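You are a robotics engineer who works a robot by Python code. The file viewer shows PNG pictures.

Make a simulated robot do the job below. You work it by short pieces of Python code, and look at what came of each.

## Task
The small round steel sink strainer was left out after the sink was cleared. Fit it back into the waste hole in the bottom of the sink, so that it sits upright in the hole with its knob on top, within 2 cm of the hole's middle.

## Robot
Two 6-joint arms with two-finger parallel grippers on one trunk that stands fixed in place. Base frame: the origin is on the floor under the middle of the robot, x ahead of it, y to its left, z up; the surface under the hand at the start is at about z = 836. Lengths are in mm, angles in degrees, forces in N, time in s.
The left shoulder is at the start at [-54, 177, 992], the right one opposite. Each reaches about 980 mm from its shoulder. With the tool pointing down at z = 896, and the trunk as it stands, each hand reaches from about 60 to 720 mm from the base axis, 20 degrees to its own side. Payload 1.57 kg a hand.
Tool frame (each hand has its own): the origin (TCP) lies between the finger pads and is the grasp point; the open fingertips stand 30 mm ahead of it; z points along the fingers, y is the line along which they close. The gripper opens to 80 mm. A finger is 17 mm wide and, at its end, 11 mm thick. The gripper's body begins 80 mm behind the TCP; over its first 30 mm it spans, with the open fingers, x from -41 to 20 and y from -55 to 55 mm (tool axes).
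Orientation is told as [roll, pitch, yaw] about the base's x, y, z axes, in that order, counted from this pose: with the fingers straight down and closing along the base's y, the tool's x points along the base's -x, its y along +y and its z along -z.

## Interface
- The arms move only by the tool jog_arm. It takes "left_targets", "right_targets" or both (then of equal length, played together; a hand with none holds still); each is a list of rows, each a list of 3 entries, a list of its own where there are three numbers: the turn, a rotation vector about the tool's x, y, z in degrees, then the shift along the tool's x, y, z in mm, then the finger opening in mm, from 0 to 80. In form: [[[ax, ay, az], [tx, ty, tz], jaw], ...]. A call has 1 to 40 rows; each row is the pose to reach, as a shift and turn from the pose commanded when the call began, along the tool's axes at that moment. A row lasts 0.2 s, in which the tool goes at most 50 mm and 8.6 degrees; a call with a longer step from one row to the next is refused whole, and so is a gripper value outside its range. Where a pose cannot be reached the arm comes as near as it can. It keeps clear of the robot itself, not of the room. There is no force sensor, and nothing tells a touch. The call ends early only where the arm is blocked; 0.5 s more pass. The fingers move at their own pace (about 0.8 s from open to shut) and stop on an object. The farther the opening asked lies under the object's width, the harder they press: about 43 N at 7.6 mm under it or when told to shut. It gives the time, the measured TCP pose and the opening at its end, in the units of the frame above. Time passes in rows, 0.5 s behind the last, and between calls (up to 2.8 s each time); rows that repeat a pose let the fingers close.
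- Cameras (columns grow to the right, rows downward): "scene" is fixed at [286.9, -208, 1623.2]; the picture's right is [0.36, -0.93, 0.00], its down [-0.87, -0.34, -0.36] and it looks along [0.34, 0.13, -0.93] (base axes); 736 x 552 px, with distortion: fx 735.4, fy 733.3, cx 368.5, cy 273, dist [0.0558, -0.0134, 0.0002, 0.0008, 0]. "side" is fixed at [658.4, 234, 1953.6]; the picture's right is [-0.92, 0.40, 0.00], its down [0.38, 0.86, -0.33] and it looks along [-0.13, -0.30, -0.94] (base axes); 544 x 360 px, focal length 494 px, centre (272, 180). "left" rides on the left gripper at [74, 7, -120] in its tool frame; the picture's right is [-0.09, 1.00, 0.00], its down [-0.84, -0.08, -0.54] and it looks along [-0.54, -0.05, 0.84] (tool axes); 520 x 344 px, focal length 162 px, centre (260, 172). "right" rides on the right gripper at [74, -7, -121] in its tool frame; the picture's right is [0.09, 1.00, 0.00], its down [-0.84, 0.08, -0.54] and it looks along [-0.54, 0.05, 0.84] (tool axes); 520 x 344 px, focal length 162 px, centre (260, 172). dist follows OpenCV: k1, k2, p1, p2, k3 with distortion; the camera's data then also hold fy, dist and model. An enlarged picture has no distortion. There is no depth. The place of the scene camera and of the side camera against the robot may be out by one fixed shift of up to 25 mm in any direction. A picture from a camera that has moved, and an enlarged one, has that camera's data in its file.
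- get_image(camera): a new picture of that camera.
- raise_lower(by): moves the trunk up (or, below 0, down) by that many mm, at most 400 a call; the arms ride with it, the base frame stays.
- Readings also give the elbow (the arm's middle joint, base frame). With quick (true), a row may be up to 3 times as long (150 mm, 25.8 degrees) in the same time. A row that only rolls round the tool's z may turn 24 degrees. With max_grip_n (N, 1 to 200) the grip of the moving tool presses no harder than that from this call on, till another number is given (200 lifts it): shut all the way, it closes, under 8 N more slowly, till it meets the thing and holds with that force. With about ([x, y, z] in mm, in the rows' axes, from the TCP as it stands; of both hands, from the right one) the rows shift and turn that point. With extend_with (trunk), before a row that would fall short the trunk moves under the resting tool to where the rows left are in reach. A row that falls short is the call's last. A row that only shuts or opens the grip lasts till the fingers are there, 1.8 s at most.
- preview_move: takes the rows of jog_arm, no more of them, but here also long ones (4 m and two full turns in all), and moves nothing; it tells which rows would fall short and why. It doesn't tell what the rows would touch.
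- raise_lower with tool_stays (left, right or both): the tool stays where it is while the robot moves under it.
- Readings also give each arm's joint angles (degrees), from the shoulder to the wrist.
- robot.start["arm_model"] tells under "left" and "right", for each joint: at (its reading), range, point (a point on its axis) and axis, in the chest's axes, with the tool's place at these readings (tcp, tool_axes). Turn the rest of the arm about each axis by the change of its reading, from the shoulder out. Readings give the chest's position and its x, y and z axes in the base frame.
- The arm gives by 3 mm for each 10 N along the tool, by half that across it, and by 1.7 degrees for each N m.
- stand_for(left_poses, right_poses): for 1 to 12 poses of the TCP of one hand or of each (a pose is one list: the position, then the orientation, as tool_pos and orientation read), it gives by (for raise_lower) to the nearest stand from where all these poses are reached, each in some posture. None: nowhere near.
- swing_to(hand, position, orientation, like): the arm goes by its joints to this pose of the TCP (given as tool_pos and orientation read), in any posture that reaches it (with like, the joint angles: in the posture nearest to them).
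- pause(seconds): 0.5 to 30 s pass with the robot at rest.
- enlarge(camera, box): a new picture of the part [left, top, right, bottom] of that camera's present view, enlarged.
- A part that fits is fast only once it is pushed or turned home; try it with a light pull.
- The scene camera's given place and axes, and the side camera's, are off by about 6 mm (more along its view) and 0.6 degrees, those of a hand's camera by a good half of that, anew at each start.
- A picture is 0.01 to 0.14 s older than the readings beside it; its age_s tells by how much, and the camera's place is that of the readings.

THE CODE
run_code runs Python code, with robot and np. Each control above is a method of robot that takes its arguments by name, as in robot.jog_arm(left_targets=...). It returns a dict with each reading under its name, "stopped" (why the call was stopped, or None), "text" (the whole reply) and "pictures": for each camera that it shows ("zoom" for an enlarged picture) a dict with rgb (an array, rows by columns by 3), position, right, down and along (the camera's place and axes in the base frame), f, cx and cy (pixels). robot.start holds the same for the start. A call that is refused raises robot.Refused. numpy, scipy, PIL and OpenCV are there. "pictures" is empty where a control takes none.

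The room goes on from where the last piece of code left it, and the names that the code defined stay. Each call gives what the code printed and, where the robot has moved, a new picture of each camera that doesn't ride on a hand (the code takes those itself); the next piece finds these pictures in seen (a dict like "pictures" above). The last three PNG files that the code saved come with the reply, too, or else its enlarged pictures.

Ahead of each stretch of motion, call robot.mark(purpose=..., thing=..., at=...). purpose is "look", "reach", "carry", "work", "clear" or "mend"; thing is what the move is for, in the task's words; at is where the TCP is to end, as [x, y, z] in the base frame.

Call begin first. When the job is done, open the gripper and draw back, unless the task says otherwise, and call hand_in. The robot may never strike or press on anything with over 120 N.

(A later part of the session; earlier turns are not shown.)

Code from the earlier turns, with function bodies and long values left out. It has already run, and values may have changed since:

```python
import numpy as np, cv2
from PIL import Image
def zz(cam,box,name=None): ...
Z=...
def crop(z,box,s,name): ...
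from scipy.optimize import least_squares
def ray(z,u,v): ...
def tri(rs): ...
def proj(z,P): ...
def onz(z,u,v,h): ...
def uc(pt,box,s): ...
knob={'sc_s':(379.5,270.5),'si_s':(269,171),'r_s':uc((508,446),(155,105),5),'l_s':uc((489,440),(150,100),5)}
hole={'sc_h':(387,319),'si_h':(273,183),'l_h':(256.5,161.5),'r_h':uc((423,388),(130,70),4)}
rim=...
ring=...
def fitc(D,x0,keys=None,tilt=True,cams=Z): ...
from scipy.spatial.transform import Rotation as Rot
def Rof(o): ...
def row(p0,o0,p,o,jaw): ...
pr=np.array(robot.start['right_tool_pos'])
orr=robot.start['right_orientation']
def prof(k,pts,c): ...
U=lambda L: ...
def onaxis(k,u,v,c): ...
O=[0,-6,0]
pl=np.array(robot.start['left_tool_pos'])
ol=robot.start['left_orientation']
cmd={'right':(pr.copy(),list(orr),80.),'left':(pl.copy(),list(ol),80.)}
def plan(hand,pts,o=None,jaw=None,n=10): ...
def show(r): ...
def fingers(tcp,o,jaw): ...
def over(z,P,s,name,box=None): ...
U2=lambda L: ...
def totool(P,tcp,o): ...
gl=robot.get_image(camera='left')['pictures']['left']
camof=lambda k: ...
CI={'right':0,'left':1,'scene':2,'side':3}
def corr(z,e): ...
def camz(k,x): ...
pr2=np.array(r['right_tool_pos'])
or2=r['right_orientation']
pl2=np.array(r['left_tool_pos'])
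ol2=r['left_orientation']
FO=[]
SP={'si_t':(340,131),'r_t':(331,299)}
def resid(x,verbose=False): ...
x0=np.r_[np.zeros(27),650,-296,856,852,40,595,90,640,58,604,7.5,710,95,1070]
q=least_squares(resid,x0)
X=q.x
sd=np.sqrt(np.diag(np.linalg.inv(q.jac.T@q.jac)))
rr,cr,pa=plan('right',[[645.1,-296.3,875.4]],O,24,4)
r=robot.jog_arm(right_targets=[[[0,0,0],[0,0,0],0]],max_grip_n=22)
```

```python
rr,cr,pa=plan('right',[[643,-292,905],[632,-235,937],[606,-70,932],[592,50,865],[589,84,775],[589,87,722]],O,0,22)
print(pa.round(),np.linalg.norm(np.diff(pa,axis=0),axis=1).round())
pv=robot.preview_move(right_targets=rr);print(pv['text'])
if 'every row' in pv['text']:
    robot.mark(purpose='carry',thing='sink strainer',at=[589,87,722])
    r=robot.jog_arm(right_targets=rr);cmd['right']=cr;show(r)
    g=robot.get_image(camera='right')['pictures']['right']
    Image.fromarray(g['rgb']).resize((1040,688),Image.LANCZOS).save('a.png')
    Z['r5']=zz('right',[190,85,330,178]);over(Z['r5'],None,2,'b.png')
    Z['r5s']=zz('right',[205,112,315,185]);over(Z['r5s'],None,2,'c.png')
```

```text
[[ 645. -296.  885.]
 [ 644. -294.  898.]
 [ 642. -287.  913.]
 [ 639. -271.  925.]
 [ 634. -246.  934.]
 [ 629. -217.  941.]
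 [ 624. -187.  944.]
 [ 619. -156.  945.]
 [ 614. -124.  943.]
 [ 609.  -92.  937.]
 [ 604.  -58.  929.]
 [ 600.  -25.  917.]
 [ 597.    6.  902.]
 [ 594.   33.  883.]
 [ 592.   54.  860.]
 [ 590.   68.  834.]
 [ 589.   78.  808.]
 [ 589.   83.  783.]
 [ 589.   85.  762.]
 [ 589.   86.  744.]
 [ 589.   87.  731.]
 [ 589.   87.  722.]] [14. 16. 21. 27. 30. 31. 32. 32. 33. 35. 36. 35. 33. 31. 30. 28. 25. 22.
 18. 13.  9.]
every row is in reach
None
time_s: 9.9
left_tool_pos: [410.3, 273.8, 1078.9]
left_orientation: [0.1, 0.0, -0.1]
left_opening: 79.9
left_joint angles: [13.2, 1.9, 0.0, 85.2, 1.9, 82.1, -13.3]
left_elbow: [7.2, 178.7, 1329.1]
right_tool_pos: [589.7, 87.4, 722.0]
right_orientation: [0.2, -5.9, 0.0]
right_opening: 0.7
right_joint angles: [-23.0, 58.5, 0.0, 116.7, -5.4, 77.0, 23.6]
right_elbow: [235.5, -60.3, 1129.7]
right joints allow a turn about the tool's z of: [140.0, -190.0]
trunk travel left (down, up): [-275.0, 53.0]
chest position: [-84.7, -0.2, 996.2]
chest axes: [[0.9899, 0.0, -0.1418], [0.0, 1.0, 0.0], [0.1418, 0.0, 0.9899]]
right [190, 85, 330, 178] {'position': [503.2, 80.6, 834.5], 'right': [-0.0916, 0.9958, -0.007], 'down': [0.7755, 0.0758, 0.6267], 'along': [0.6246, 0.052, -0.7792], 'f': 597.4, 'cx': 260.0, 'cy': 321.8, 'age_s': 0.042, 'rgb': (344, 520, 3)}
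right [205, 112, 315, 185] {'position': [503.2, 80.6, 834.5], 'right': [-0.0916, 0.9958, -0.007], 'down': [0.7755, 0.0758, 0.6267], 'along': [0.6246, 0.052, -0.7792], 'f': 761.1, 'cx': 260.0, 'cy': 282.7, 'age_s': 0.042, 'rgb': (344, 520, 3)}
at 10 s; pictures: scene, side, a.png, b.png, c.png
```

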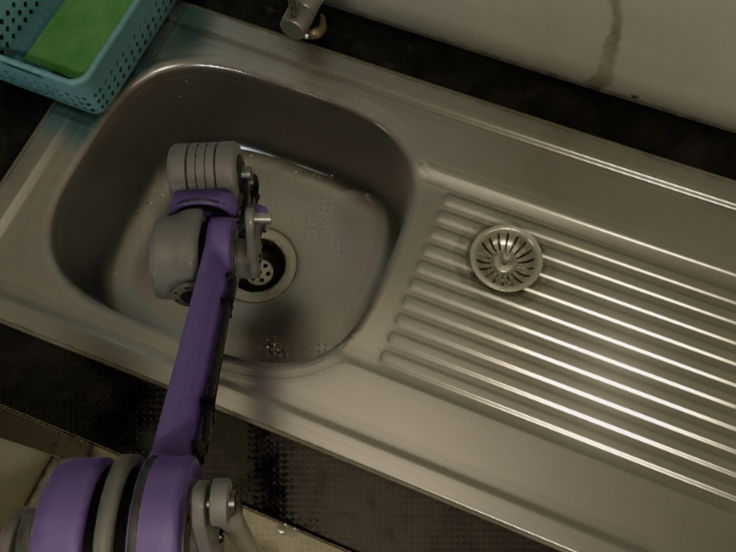

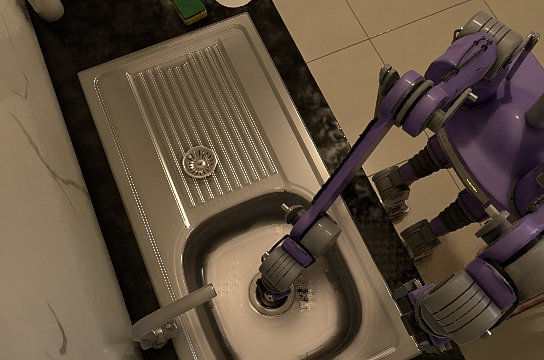

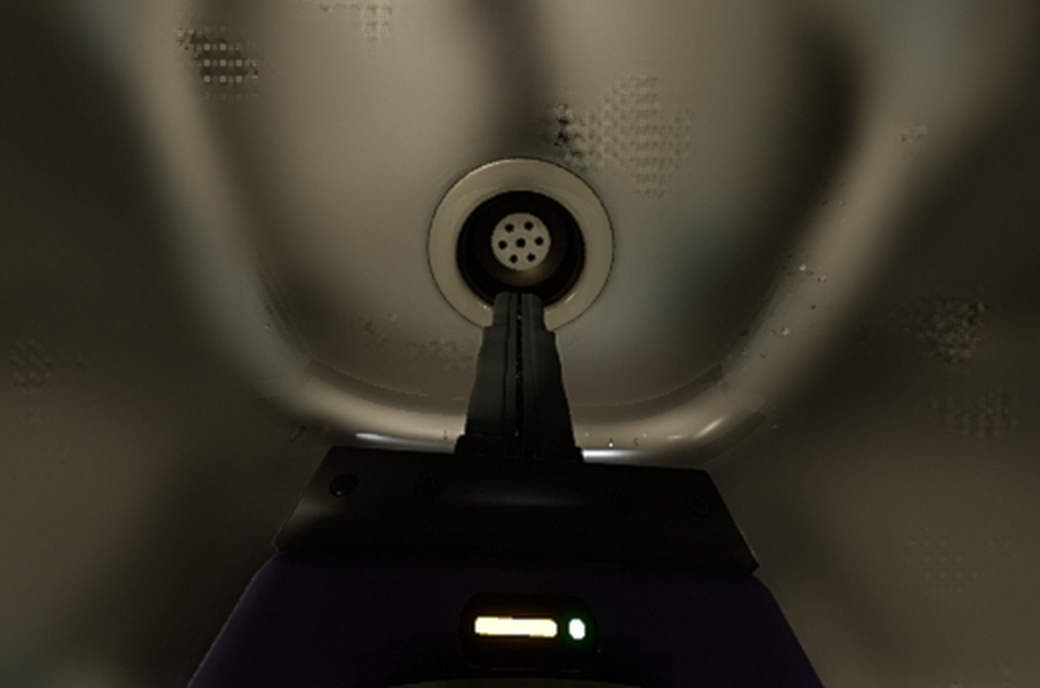

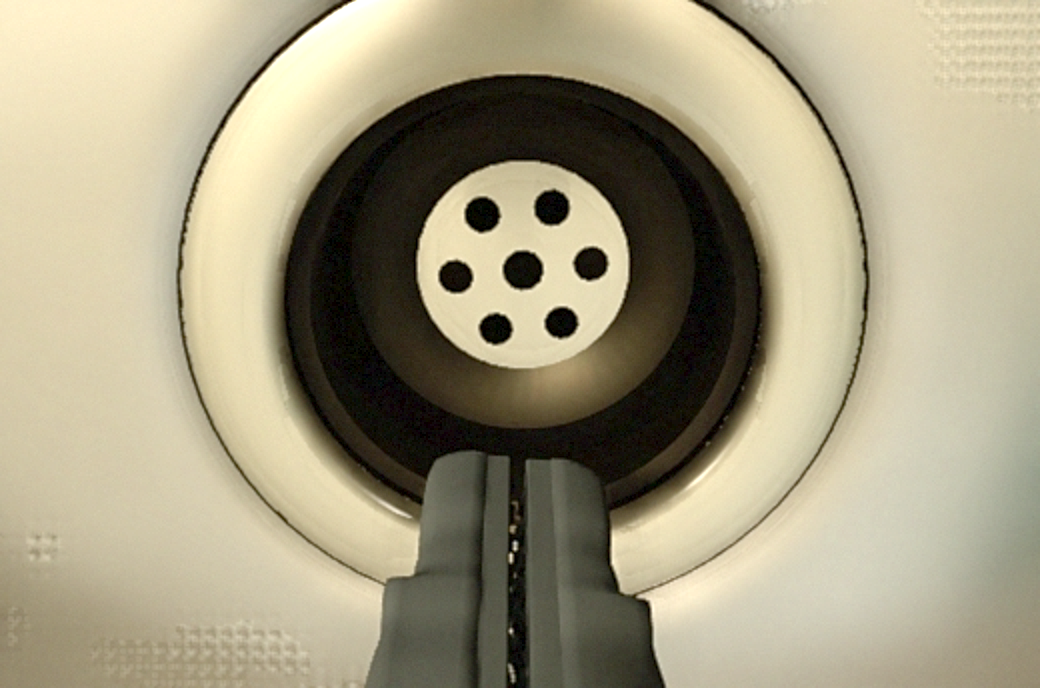

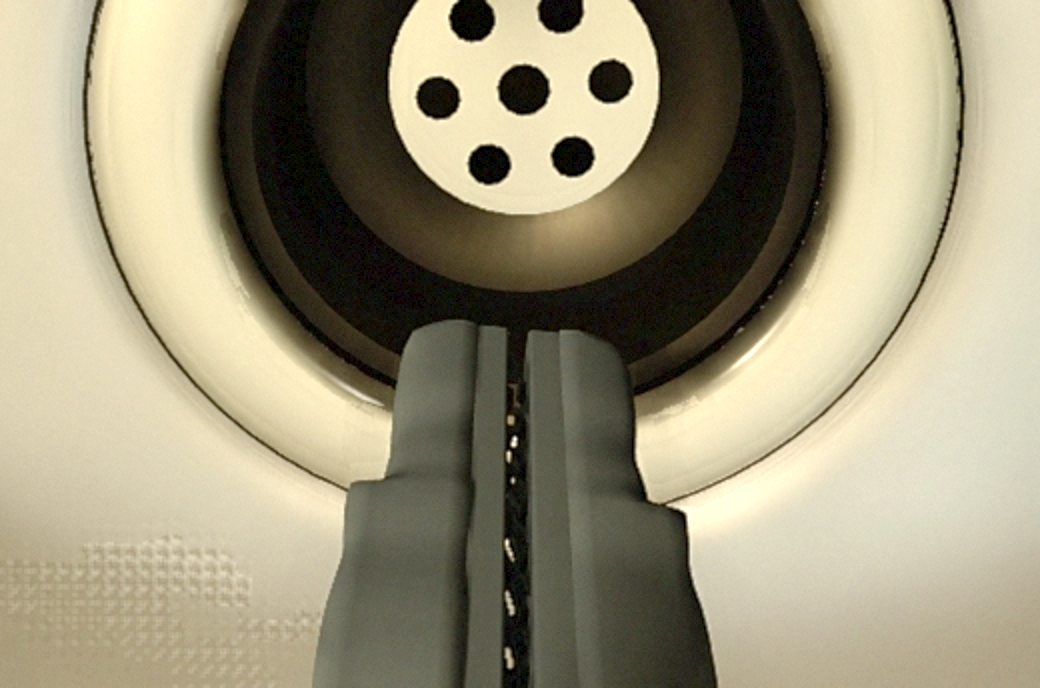

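```python
rA=r
Z['sc_s2']=zz('scene',[446,214,566,304],'a.png')
Z['si_s2']=zz('side',[160,132,240,192]);over(Z['si_s2'],None,2,'b.png')
Z['l4_s']=zz('left',[47,178,134,235]);over(Z['l4_s'],None,2,'c.png')
Z['r5h']=zz('right',[200,72,330,168])
rim['r3']=U2([(144,360),(175,235),(270,125),(390,65),(520,46),(670,75),(800,165),(880,280),(902,390),(885,480),(838,560),(520,686),(205,535),(160,450)])
z=camz('r3',X);kn=U2([(522,433)])[0]
for Rr in (39.5,40.1,41):
    def res(x): return [np.linalg.norm(onz(z,u,v,x[2])[:2]-x[:2])-Rr for u,v in rim['r3']]
    qq=least_squares(res,[648,-295,853]);p,d=ray(z,*kn);t=((qq.x[:2]-p[:2])@d[:2])/(d[:2]@d[:2])
    print(Rr,qq.x.round(1),np.std(qq.fun).round(2),(p+t*d).round(1))
(p,d1),(p,d2)=[ray(z,*q) for q in U2([(401,318),(635,342)])]
for zt in (845,846,847,848,849): print(zt,(p+d1*(zt-p[2])/d1[2]).round(1),(p+d2*(zt-p[2])/d2[2]).round(1))
```

```text
scene [446, 214, 566, 304] {'position': [286.9, -208.0, 1623.2], 'right': [0.365, -0.931, 0.0], 'down': [-0.8675, -0.3401, -0.363], 'along': [0.338, 0.1325, -0.9318], 'f': 4490.1, 'cx': -468.8, 'cy': 360.5, 'age_s': 0.039, 'rgb': (550, 736, 3)}
side [160, 132, 240, 192] {'position': [658.4, 234.0, 1953.6], 'right': [-0.9161, 0.401, 0.0], 'down': [0.3783, 0.864, -0.3322], 'along': [-0.1332, -0.3043, -0.9432], 'f': 2967.3, 'cx': 704.0, 'cy': 288.0, 'age_s': 0.024, 'rgb': (360, 544, 3)}
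left [47, 178, 134, 235] {'position': [337.5, 281.9, 1200.3], 'right': [0.093, 0.9957, 0.0006], 'down': [0.8373, -0.0785, 0.5411], 'along': [0.5388, -0.0499, -0.8409], 'f': 965.3, 'cx': 1273.1, 'cy': -34.2, 'age_s': 0.037, 'rgb': (344, 520, 3)}
right [200, 72, 330, 168] {'position': [503.2, 80.6, 834.5], 'right': [-0.0916, 0.9958, -0.007], 'down': [0.7755, 0.0758, 0.6267], 'along': [0.6246, 0.052, -0.7792], 'f': 578.7, 'cx': 242.1, 'cy': 358.3, 'age_s': 0.042, 'rgb': (344, 520, 3)}
39.5 [ 645.9 -295.2  853.5] 0.52 [ 645.9 -295.3  856.3]
40.1 [ 647.2 -295.   851.4] 0.53 [ 647.2 -295.2  854.3]
41 [ 649.2 -294.9  848.4] 0.54 [ 649.2 -295.   851.3]
845 [ 640.1 -309.   845. ] [ 640.4 -283.6  845. ]
846 [ 639.5 -308.9  846. ] [ 639.9 -283.7  846. ]
847 [ 638.9 -308.9  847. ] [ 639.3 -283.9  847. ]
848 [ 638.4 -308.9  848. ] [ 638.7 -284.   848. ]
849 [ 637.8 -308.8  849. ] [ 638.1 -284.1  849. ]
at 10 s; pictures: a.png, b.png, c.png
```

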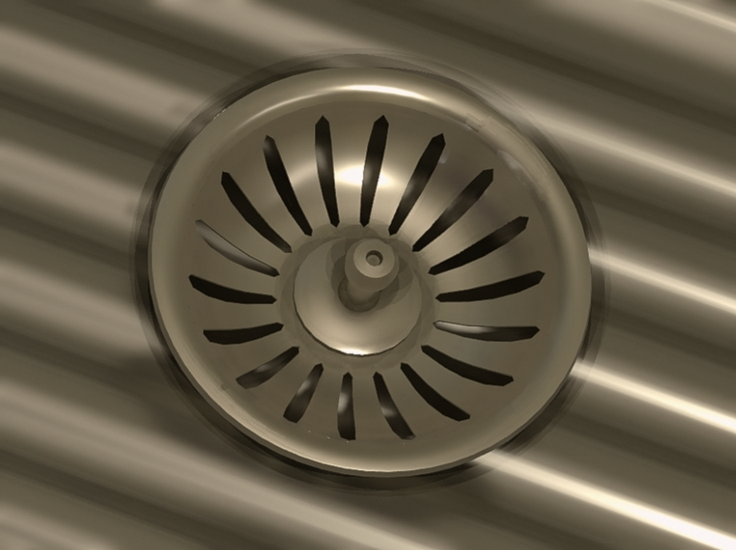

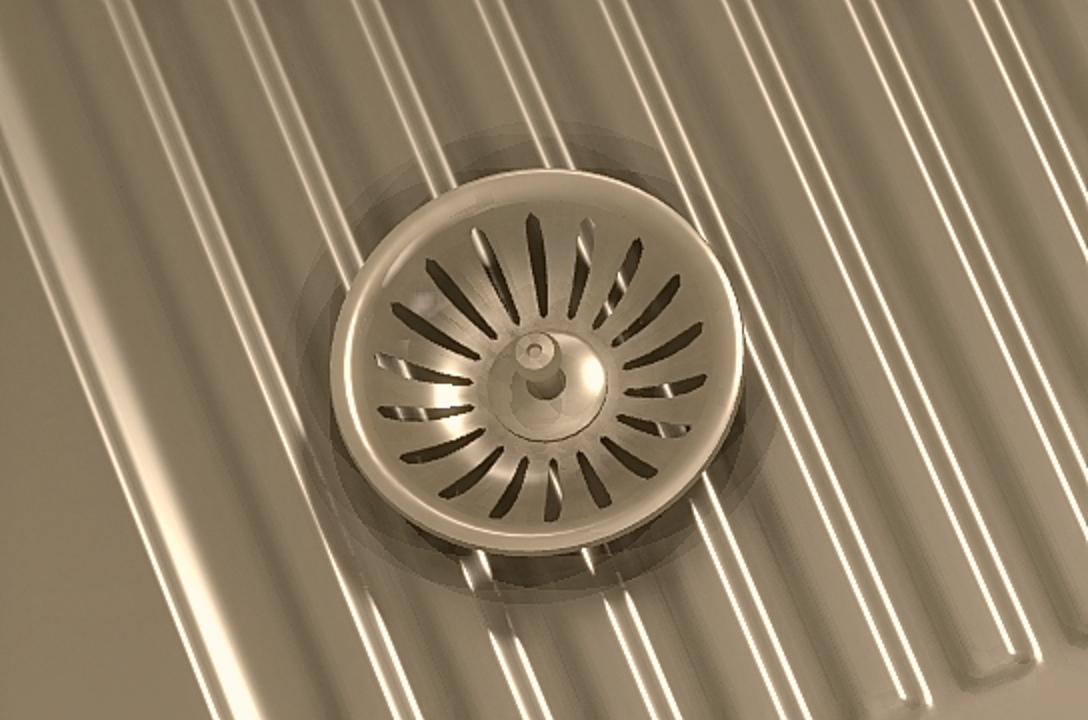

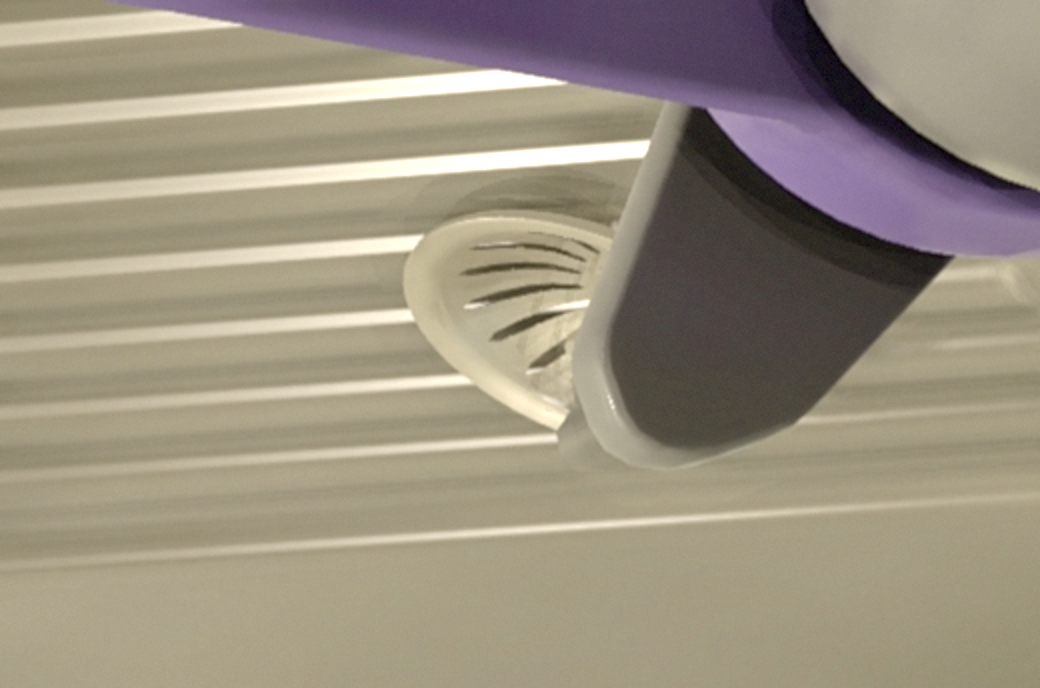

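```python
over(Z['r3'],None,7,'a.png',(185,140,335,250))
over(Z['r4'],None,7,'b.png',(185,140,335,250))
over(Z['l3_s'],None,7,'c.png',(200,125,350,225))
```

```text
at 10 s; pictures: a.png, b.png, c.png
```

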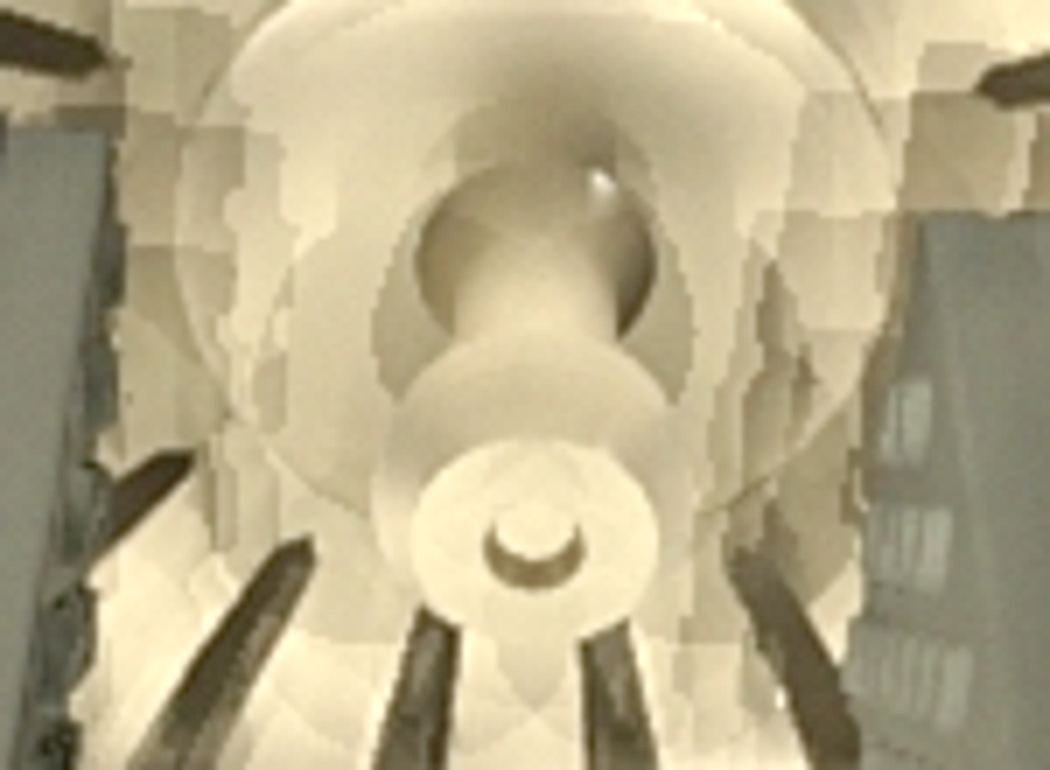

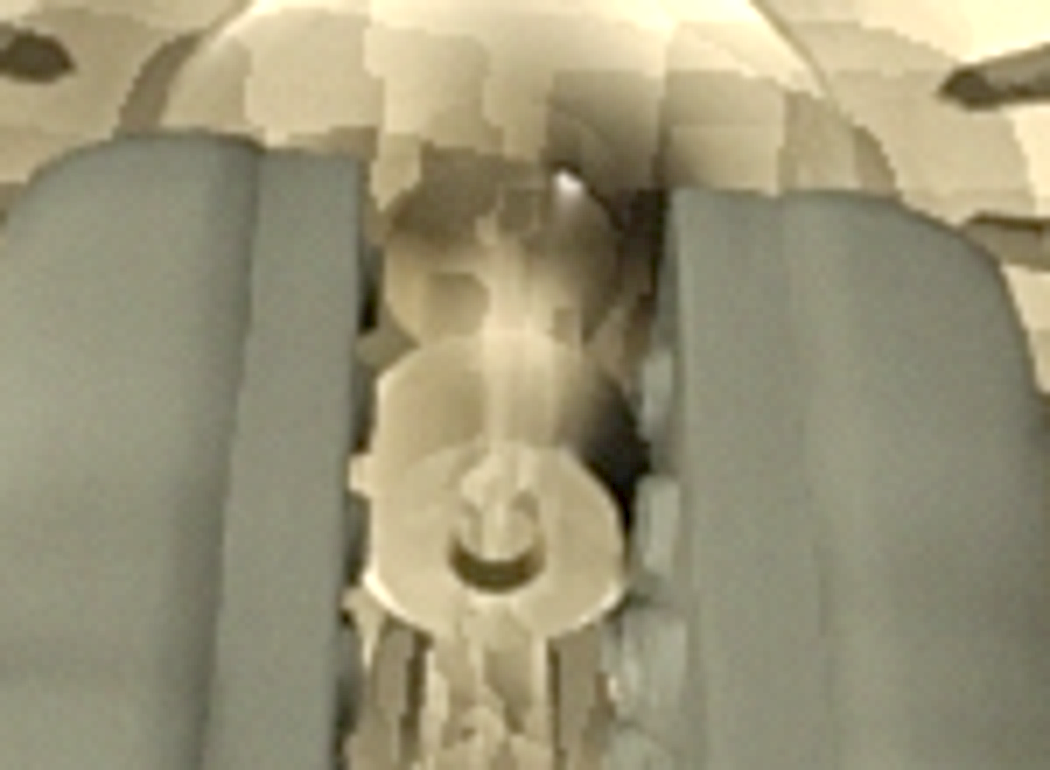

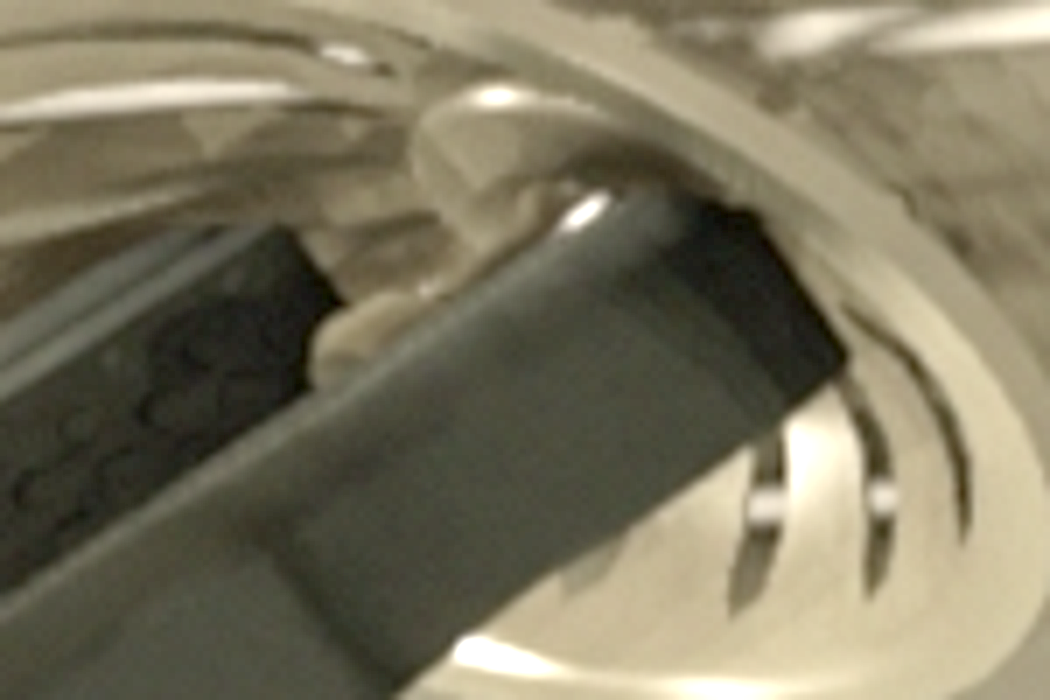

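```python
a=Z['l2_s']['rgb'][:,:,1].astype(np.float32);b=Z['l3_s']['rgb'][:,:,1].astype(np.float32)
res_=cv2.matchTemplate(cv2.resize(b,None,fx=4,fy=4,interpolation=cv2.INTER_CUBIC),cv2.resize(a[100:135,160:330],None,fx=4,fy=4,interpolation=cv2.INTER_CUBIC),cv2.TM_CCOEFF_NORMED)
_,mx,_,loc=cv2.minMaxLoc(res_);sh=np.array(loc)/4-[160,100];print(sh,mx)
zr=camz('r3',X);zl=camz('l3_s',X)
Kt=tri([ray(zr,*uc((533,540),(185,140),7)),ray(zl,*(np.array(knob['l2_s'])+sh))])
Ft=tri([ray(zr,*uc((110,132),(185,140),7)),ray(zl,*uc((282,226),(200,125),7))])
print(Kt,Ft,Ft[0]-Kt[0])
kn2={'sc_s2':(374,259.5),'si_s2':U2([(534,351)])[0]}
K2=tri([ray(camz(k,X),*kn2[k]) for k in kn2]);print('new knob',K2)
print('old knob',tri([ray(camz(k,X),*knob[k]) for k in('sc_s','si_s')]))
over(Z['r5h'],None,2,'a.png')
```

```text
[-1.5  1.5] 0.957944929599762
(array([ 648.06635471, -295.03496857,  855.80442093]), [array([1.2, 0.2, 0.8]), array([-1.2, -0.2, -0.8])]) (array([ 641.91083006, -308.78558098,  844.71653459]), [array([1.3, 0.2, 0.7]), array([-1.3, -0.2, -0.7])]) [ -6.15552465 -13.75061241 -11.08788635]
new knob (array([ 634.2255407 , -233.88556963,  856.2631116 ]), [array([ 0.2, -0.2,  0.1]), array([-0.2,  0.2, -0.1])])
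old knob (array([ 647.87208881, -295.1622077 ,  857.25618867]), [array([ 0.1, -0.1,  0. ]), array([-0.1,  0.1, -0. ])])
at 10 s; pictures: a.png
```

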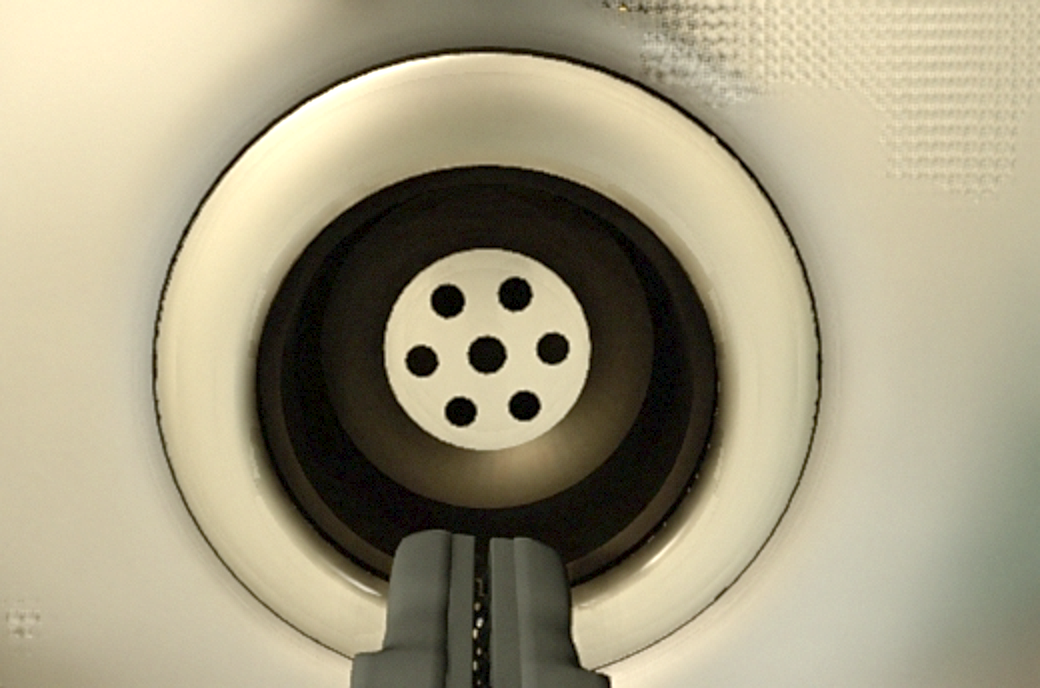

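```python
z=camz('r5h',X)
rg=U2([(155,370),(172,260),(235,155),(340,78),(480,48),(610,72),(720,145),(795,255),(820,380),(800,490),(740,580),(650,647),(300,630),(215,545),(170,460)])
# refine on the dark line
im=cv2.GaussianBlur(z['rgb'].astype(np.float32).mean(2),(0,0),0.6)
from scipy.ndimage import map_coordinates
c0=np.array([243,180.]);rg2=[]
for p in rg:
    d=np.array(p)-c0;d/=np.linalg.norm(d);ts=np.linspace(-4,4,33);P=np.array(p)+ts[:,None]*d
    rg2.append(P[np.argmin(map_coordinates(im,[P[:,1],P[:,0]],order=1))])
for Rr in (58,58.5,59):
    def res(x): return [np.linalg.norm(onz(z,u,v,x[2])[:2]-x[:2])-Rr for u,v in rg2]
    qq=least_squares(res,[592,87,642]);print(Rr,qq.x.round(1),np.std(qq.fun).round(2))
def res(x): return [np.linalg.norm(onz(z,u,v,x[2])[:2]-x[:2])-58.5 for u,v in rg2]
Hc=least_squares(res,[592,87,642]).x
def prof2(z,pts,c):
    def res(x): return [np.linalg.norm(onz(z,u,v,x[0])[:2]-c[:2])-x[1] for u,v in pts]
    r=least_squares(res,[635,40]);return np.round(r.x,1),np.std(r.fun).round(2)
print('inner edge',prof2(z,U2([(256,380),(275,290),(350,208),(485,166),(620,205),(695,290),(718,385),(690,490),(610,567),(350,560),(285,480)]),Hc))
p,d=ray(z,*U2([(487,355)])[0]);t=((Hc[:2]-p[:2])@d[:2])/(d[:2]@d[:2]);print('grate',p+t*d)
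a=z['rgb'].astype(float);a=(255*np.clip(a/60,0,1)**0.7).astype(np.uint8)
Image.fromarray(a).crop((110,60,380,320)).resize((1080,1040),Image.BICUBIC).save('a.png')
```

```text
58 [588.9  88.7 643.5] 0.09
58.5 [589.7  88.8 641.9] 0.09
59 [590.4  88.8 640.2] 0.09
inner edge (array([636.3,  41.6]), np.float64(0.36))
grate [589.67904854  88.76275651 609.92452469]
at 10 s; pictures: a.png
```

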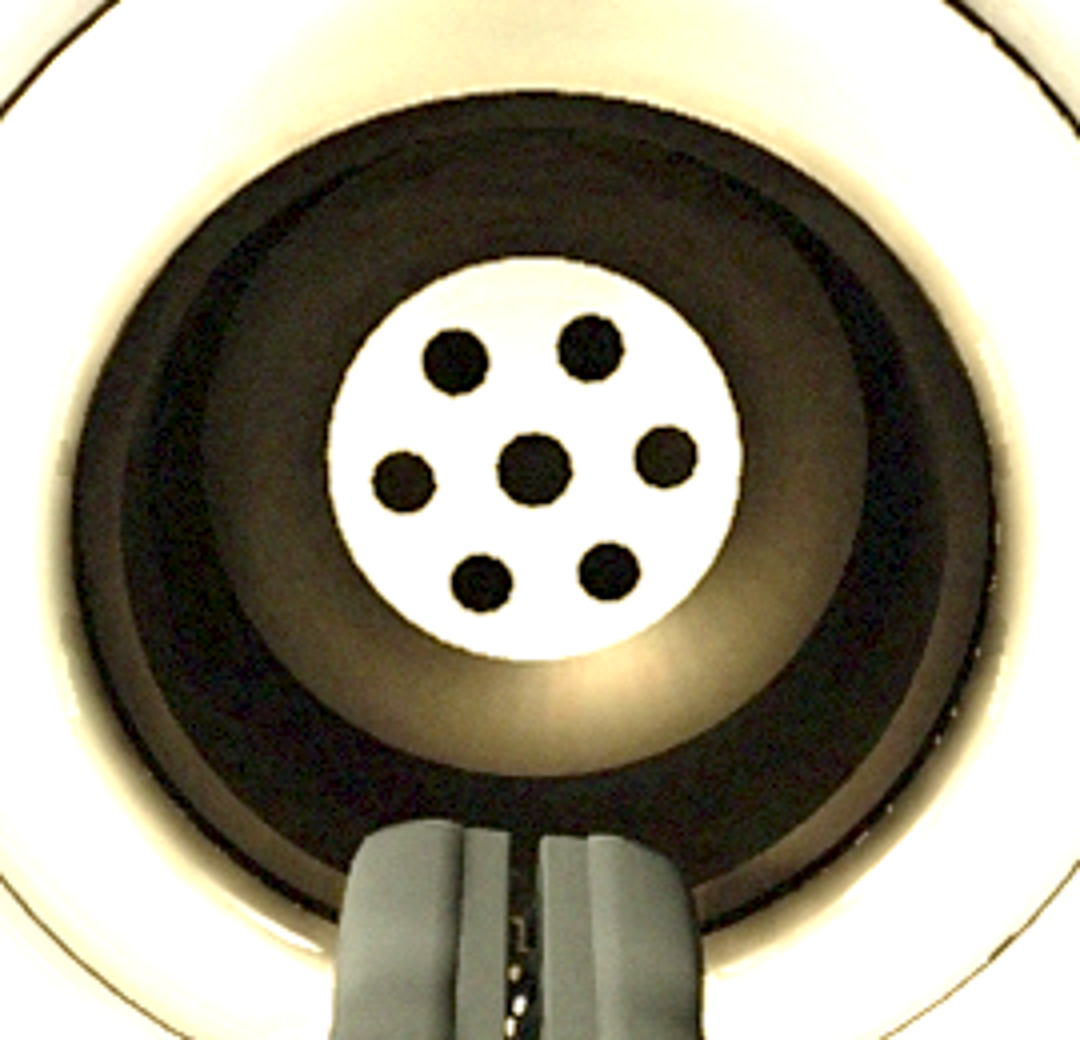

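```python
rr,cr,pa=plan('right',[[590,78,790],[595,35,875],[610,-80,928],[626,-200,925],[630,-231,895],[630.5,-233.9,870.8]],O,21,18)
print(pa.round(),np.linalg.norm(np.diff(pa,axis=0),axis=1).round())
pv=robot.preview_move(right_targets=rr);print(pv['text'])
if 'every row' in pv['text'] and np.linalg.norm(np.diff(pa,axis=0),axis=1).max()<49:
    robot.mark(purpose='mend',thing='sink strainer knob',at=[630.5,-233.9,870.8])
    r=robot.jog_arm(right_targets=rr);cmd['right']=cr;show(r)
    Z['r6']=zz('right',[205,112,315,185]);over(Z['r6'],None,2,'a.png')
    Z['l6']=zz('left',[47,178,134,235]);over(Z['l6'],None,2,'b.png')
    Z['si6']=zz('side',[160,132,240,192]);over(Z['si6'],None,2,'c.png')
```

```text
[[ 589.   86.  732.]
 [ 589.   85.  747.]
 [ 590.   82.  768.]
 [ 590.   77.  794.]
 [ 591.   68.  822.]
 [ 593.   54.  851.]
 [ 595.   32.  878.]
 [ 599.    4.  898.]
 [ 603.  -29.  913.]
 [ 608.  -65.  924.]
 [ 613. -101.  933.]
 [ 618. -136.  937.]
 [ 622. -168.  935.]
 [ 625. -196.  927.]
 [ 628. -218.  913.]
 [ 630. -231.  896.]
 [ 630. -234.  881.]
 [ 630. -234.  871.]] [16. 21. 26. 30. 33. 34. 35. 37. 38. 38. 35. 32. 29. 27. 21. 16. 10.]
every row is in reach
None
time_s: 14.0
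left_tool_pos: [410.2, 273.9, 1078.9]
left_orientation: [0.1, 0.0, -0.1]
left_opening: 79.9
left_joint angles: [13.2, 1.9, 0.0, 85.2, 1.9, 82.1, -13.3]
left_elbow: [8.1, 177.3, 1330.9]
right_tool_pos: [631.6, -234.0, 871.3]
right_orientation: [-0.1, -6.0, 0.1]
right_opening: 20.6
right_joint angles: [5.1, 42.8, 0.0, 101.2, 1.2, 75.9, -5.3]
right_elbow: [210.2, -195.2, 1209.6]
right joints allow a turn about the tool's z of: [170.0, -160.0]
trunk travel left (down, up): [-275.0, 53.0]
chest position: [-84.7, -0.1, 996.2]
chest axes: [[0.9899, 0.0, -0.1416], [0.0, 1.0, -0.0001], [0.1416, 0.0001, 0.9899]]
right [205, 112, 315, 185] {'position': [543.8, -241.0, 983.4], 'right': [-0.0946, 0.9955, -0.0097], 'down': [0.7753, 0.0798, 0.6265], 'along': [0.6245, 0.0517, -0.7794], 'f': 761.1, 'cx': 260.0, 'cy': 282.7, 'age_s': 0.022, 'rgb': (344, 520, 3)}
left [47, 178, 134, 235] {'position': [337.3, 282.0, 1200.3], 'right': [0.093, 0.9957, 0.0005], 'down': [0.8372, -0.0784, 0.5412], 'along': [0.5389, -0.05, -0.8408], 'f': 965.3, 'cx': 1273.1, 'cy': -34.2, 'age_s': 0.017, 'rgb': (344, 520, 3)}
side [160, 132, 240, 192] {'position': [658.4, 234.0, 1953.6], 'right': [-0.9161, 0.401, 0.0], 'down': [0.3783, 0.864, -0.3322], 'along': [-0.1332, -0.3043, -0.9432], 'f': 2967.3, 'cx': 704.0, 'cy': 288.0, 'age_s': 0.037, 'rgb': (360, 544, 3)}
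at 14 s; pictures: scene, side, a.png, b.png, c.png
```

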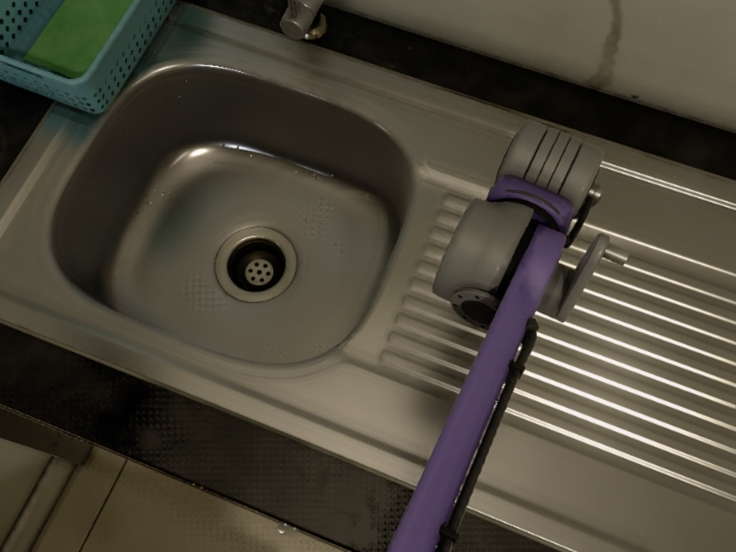

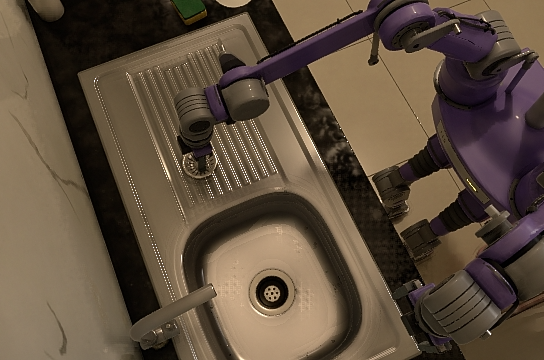

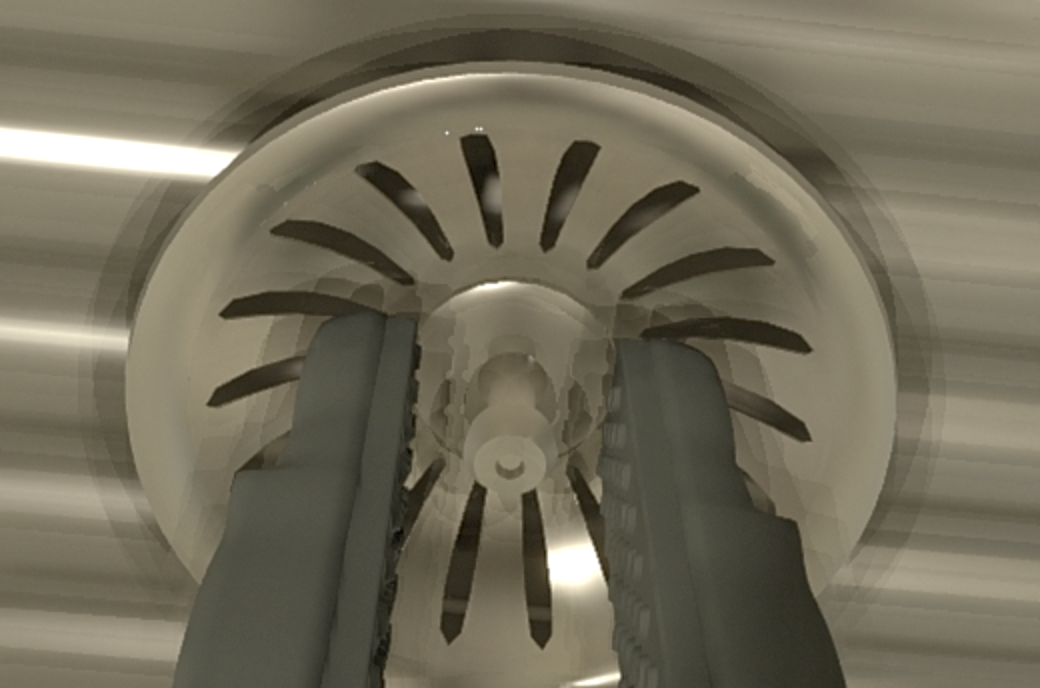

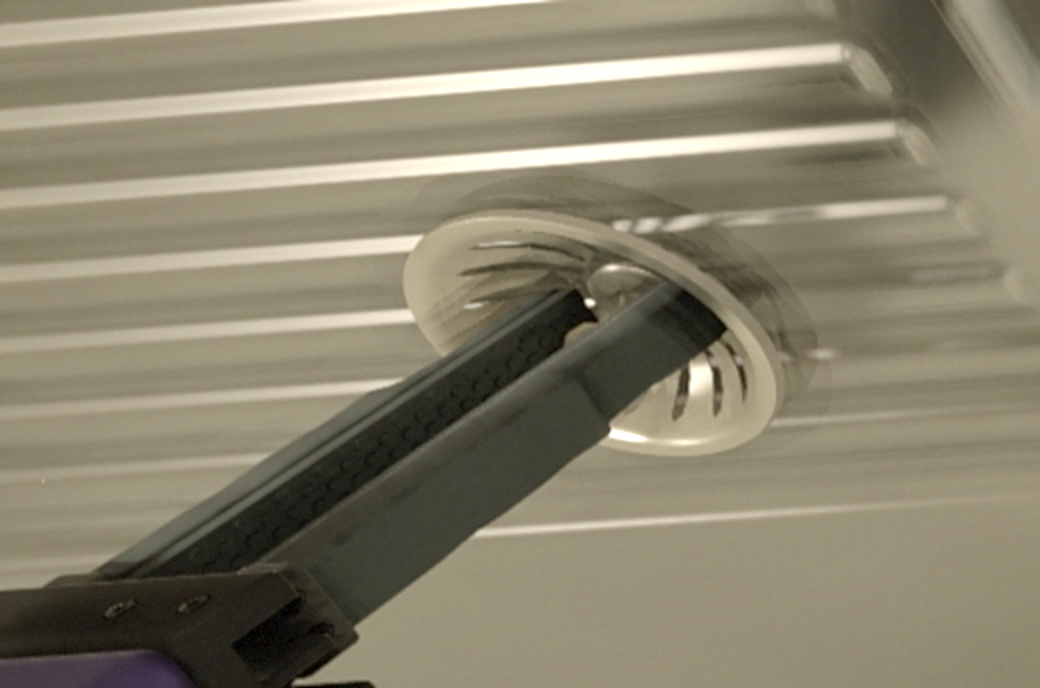

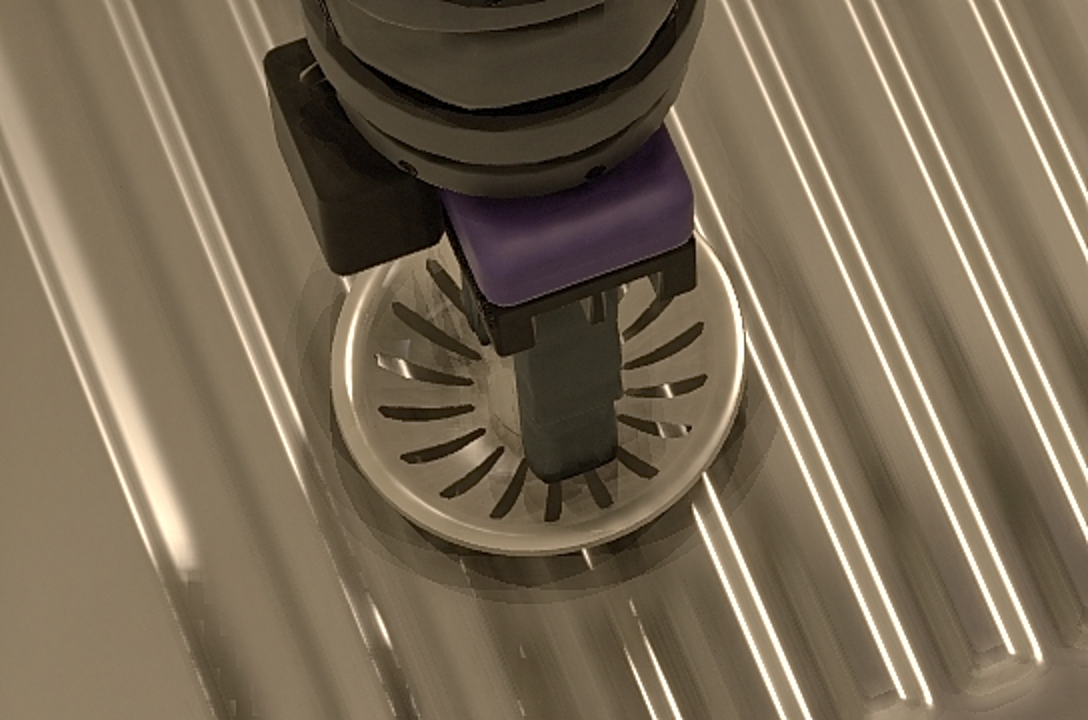

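```python
robot.mark(purpose='mend',thing='sink strainer knob',at=[630.5,-233.9,870])
r=robot.jog_arm(right_targets=[[[0,0,0],[0,0,0.8],0]],max_grip_n=10);cmd['right']=(cmd['right'][0]+Rof(O)@[0,0,0.8],O,0.)
print(r['stopped'],r['time_s'],r['right_tool_pos'],r['right_opening'])
Z['r7']=zz('right',[205,112,315,185]);over(Z['r7'],None,2,'a.png')
if r['right_opening']>5:
    tgt=cmd['right'][0]+[0,0,16]
    rr,cr,pa=plan('right',[tgt],O,0,3)
    robot.mark(purpose='carry',thing='sink strainer',at=tgt.tolist())
    r=robot.jog_arm(right_targets=rr);cmd['right']=cr
    print(r['stopped'],r['time_s'],r['right_tool_pos'],r['right_opening'])
    Z['r8']=zz('right',[205,112,315,185]);over(Z['r8'],None,2,'b.png')
    Z['l8']=zz('left',[47,178,134,235]);over(Z['l8'],None,2,'c.png')
```

```text
None 15.3 [630.3, -233.3, 869.7] 8.4
right [205, 112, 315, 185] {'position': [545.8, -241.6, 982.6], 'right': [-0.0937, 0.9956, -0.0102], 'down': [0.7747, 0.0794, 0.6273], 'along': [0.6254, 0.0508, -0.7787], 'f': 761.1, 'cx': 260.0, 'cy': 282.7, 'age_s': 0.026, 'rgb': (344, 520, 3)}
None 16.2 [630.5, -233.9, 885.5] 8.4
right [205, 112, 315, 185] {'position': [544.7, -241.0, 997.9], 'right': [-0.0951, 0.9954, -0.01], 'down': [0.7754, 0.0803, 0.6262], 'along': [0.6242, 0.0517, -0.7795], 'f': 761.1, 'cx': 260.0, 'cy': 282.7, 'age_s': 0.046, 'rgb': (344, 520, 3)}
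left [47, 178, 134, 235] {'position': [337.6, 281.9, 1200.3], 'right': [0.093, 0.9957, 0.0005], 'down': [0.8374, -0.0784, 0.541], 'along': [0.5387, -0.0499, -0.841], 'f': 965.3, 'cx': 1273.1, 'cy': -34.2, 'age_s': 0.041, 'rgb': (344, 520, 3)}
at 16 s; pictures: scene, side, a.png, b.png, c.png
```

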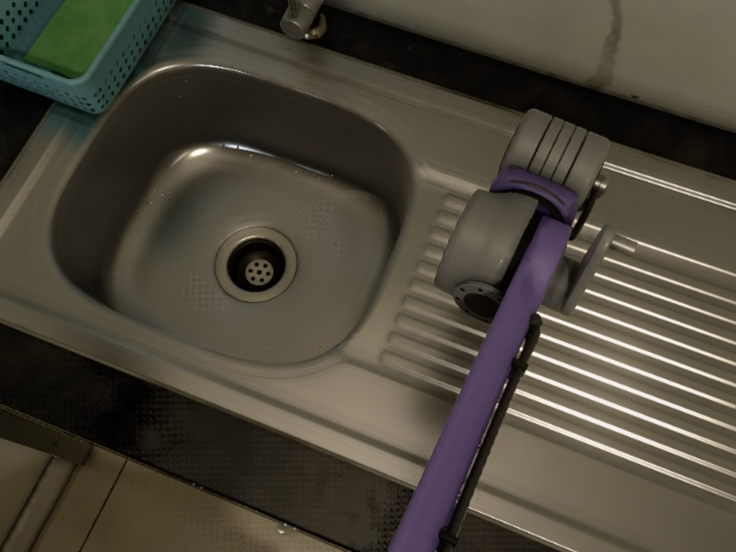

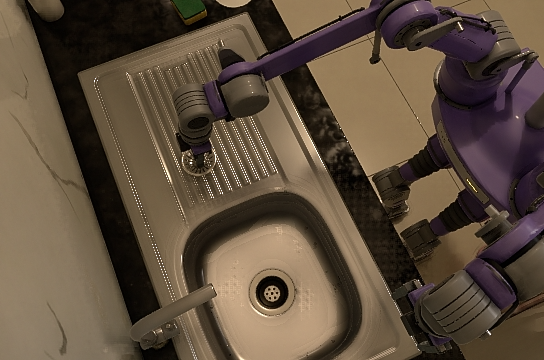

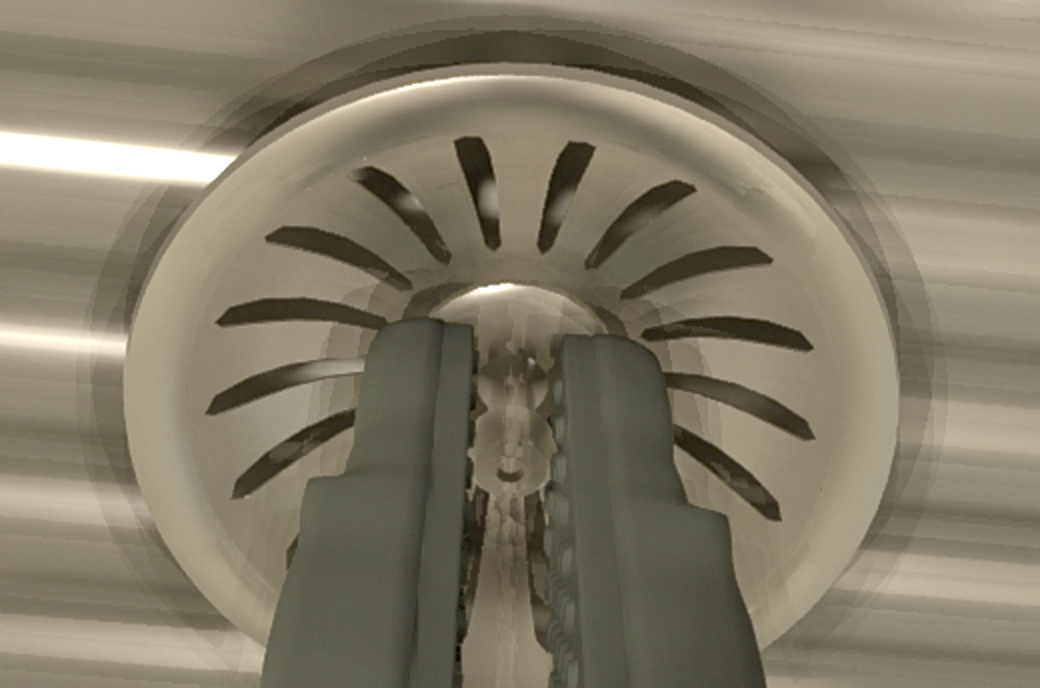

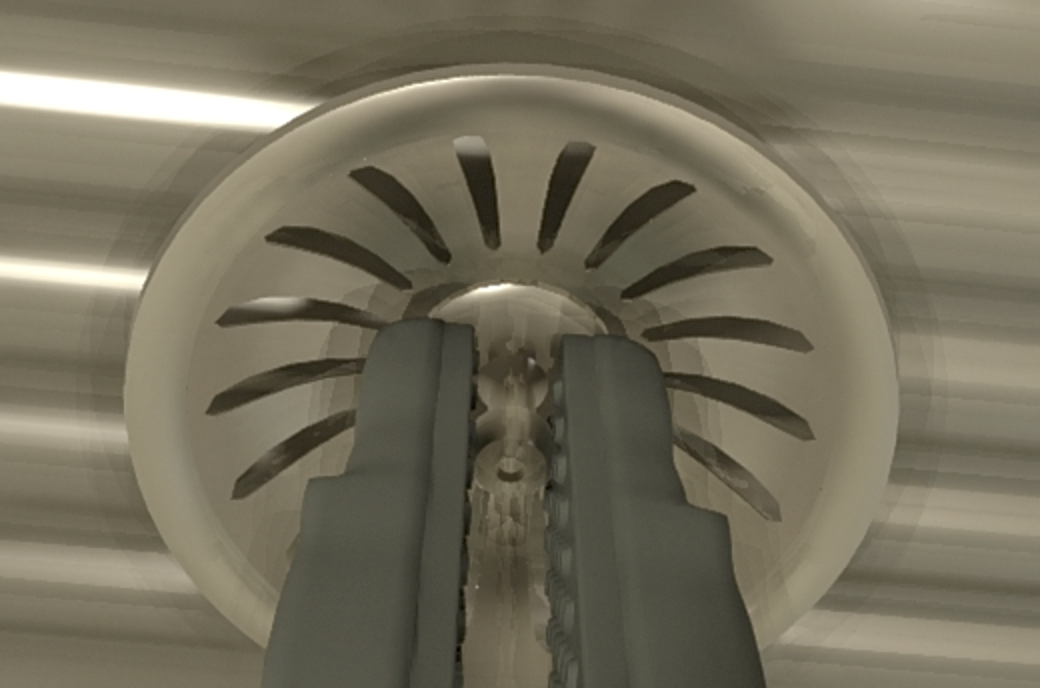

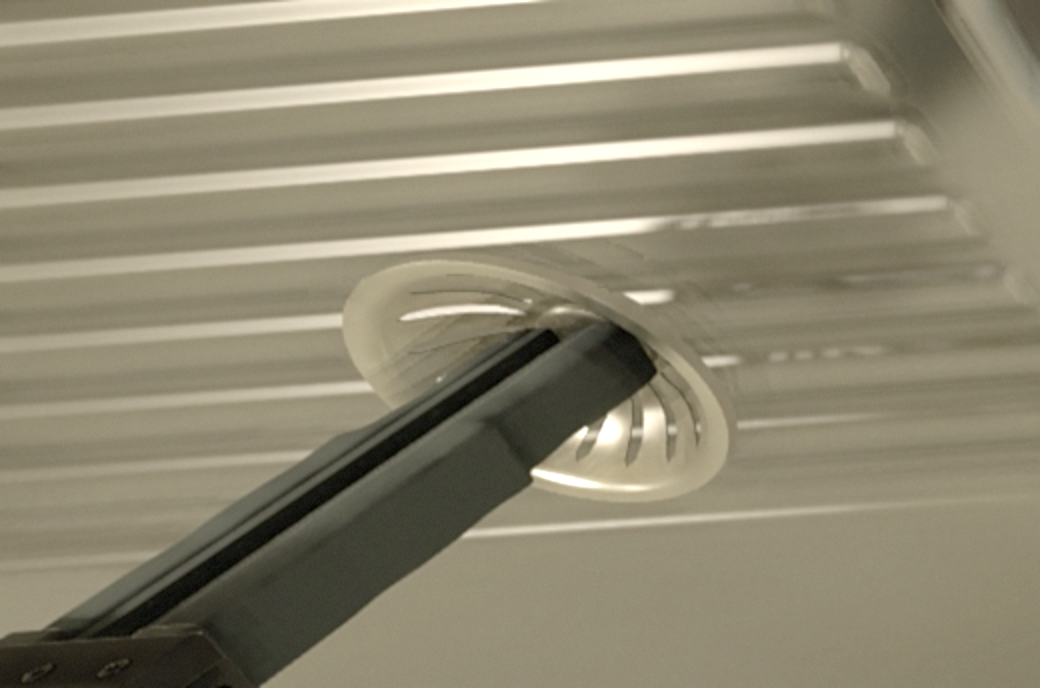

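```python
def shift(za,zb,box):
    a=za['rgb'][:,:,1].astype(np.float32);b=zb['rgb'][:,:,1].astype(np.float32)
    up=lambda x:cv2.resize(x,None,fx=6,fy=6,interpolation=cv2.INTER_CUBIC)
    m=cv2.matchTemplate(up(b),up(a[box[1]:box[3],box[0]:box[2]]),cv2.TM_CCOEFF_NORMED)
    _,mx,_,loc=cv2.minMaxLoc(m);return (np.array(loc)/6-box[:2]).round(2),round(mx,2)
print(shift(Z['r7'],Z['r8'],[270,60,400,155]),shift(Z['r7'],Z['r8'],[125,75,235,150]))
rim8=U2([(124,390),(140,300),(200,195),(300,120),(400,85),(505,74),(620,87),(730,135),(830,225),(885,325),(899,410),(880,510),(830,590),(780,637),(250,635),(175,555),(137,470)])
z=camz('r8',X)
def res(x): return [np.linalg.norm(onz(z,u,v,x[2])[:2]-x[:2])-40.1 for u,v in rim8]
qq=least_squares(res,[634,-234,868]);print(qq.x.round(1),np.std(qq.fun).round(2))
so8=U2([(468,137),(582,142),(694,184),(773,260),(813,350),(815,439),(780,520),(232,498),(206,413),(215,323),(265,238),(351,171)])
def res(x): return [np.linalg.norm(onz(z,u,v,x[2])[:2]-x[:2])-32.4 for u,v in so8]
q2=least_squares(res,[634,-234,862]);print(q2.x.round(1),np.std(q2.fun).round(2))
srel=qq.x-z['position'];hrel=Hc-camz('r5h',X)['position']
print(srel,hrel,'cmd for rim at flange level',np.array([589,87,722])+hrel-srel)
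```

```text
(array([0., 0.]), 0.95) (array([ 0.  , -0.17]), 0.95)
[ 633.1 -233.4  867.2] 0.23
[ 632.6 -233.4  863.4] 0.08
[  89.90439473    6.66186683 -132.04312697] [  87.93009735    7.22728035 -193.95178738] cmd for rim at flange level [587.02570261  87.56541352 660.0913396 ]
at 16 s; pictures: none, as the robot has not moved
```

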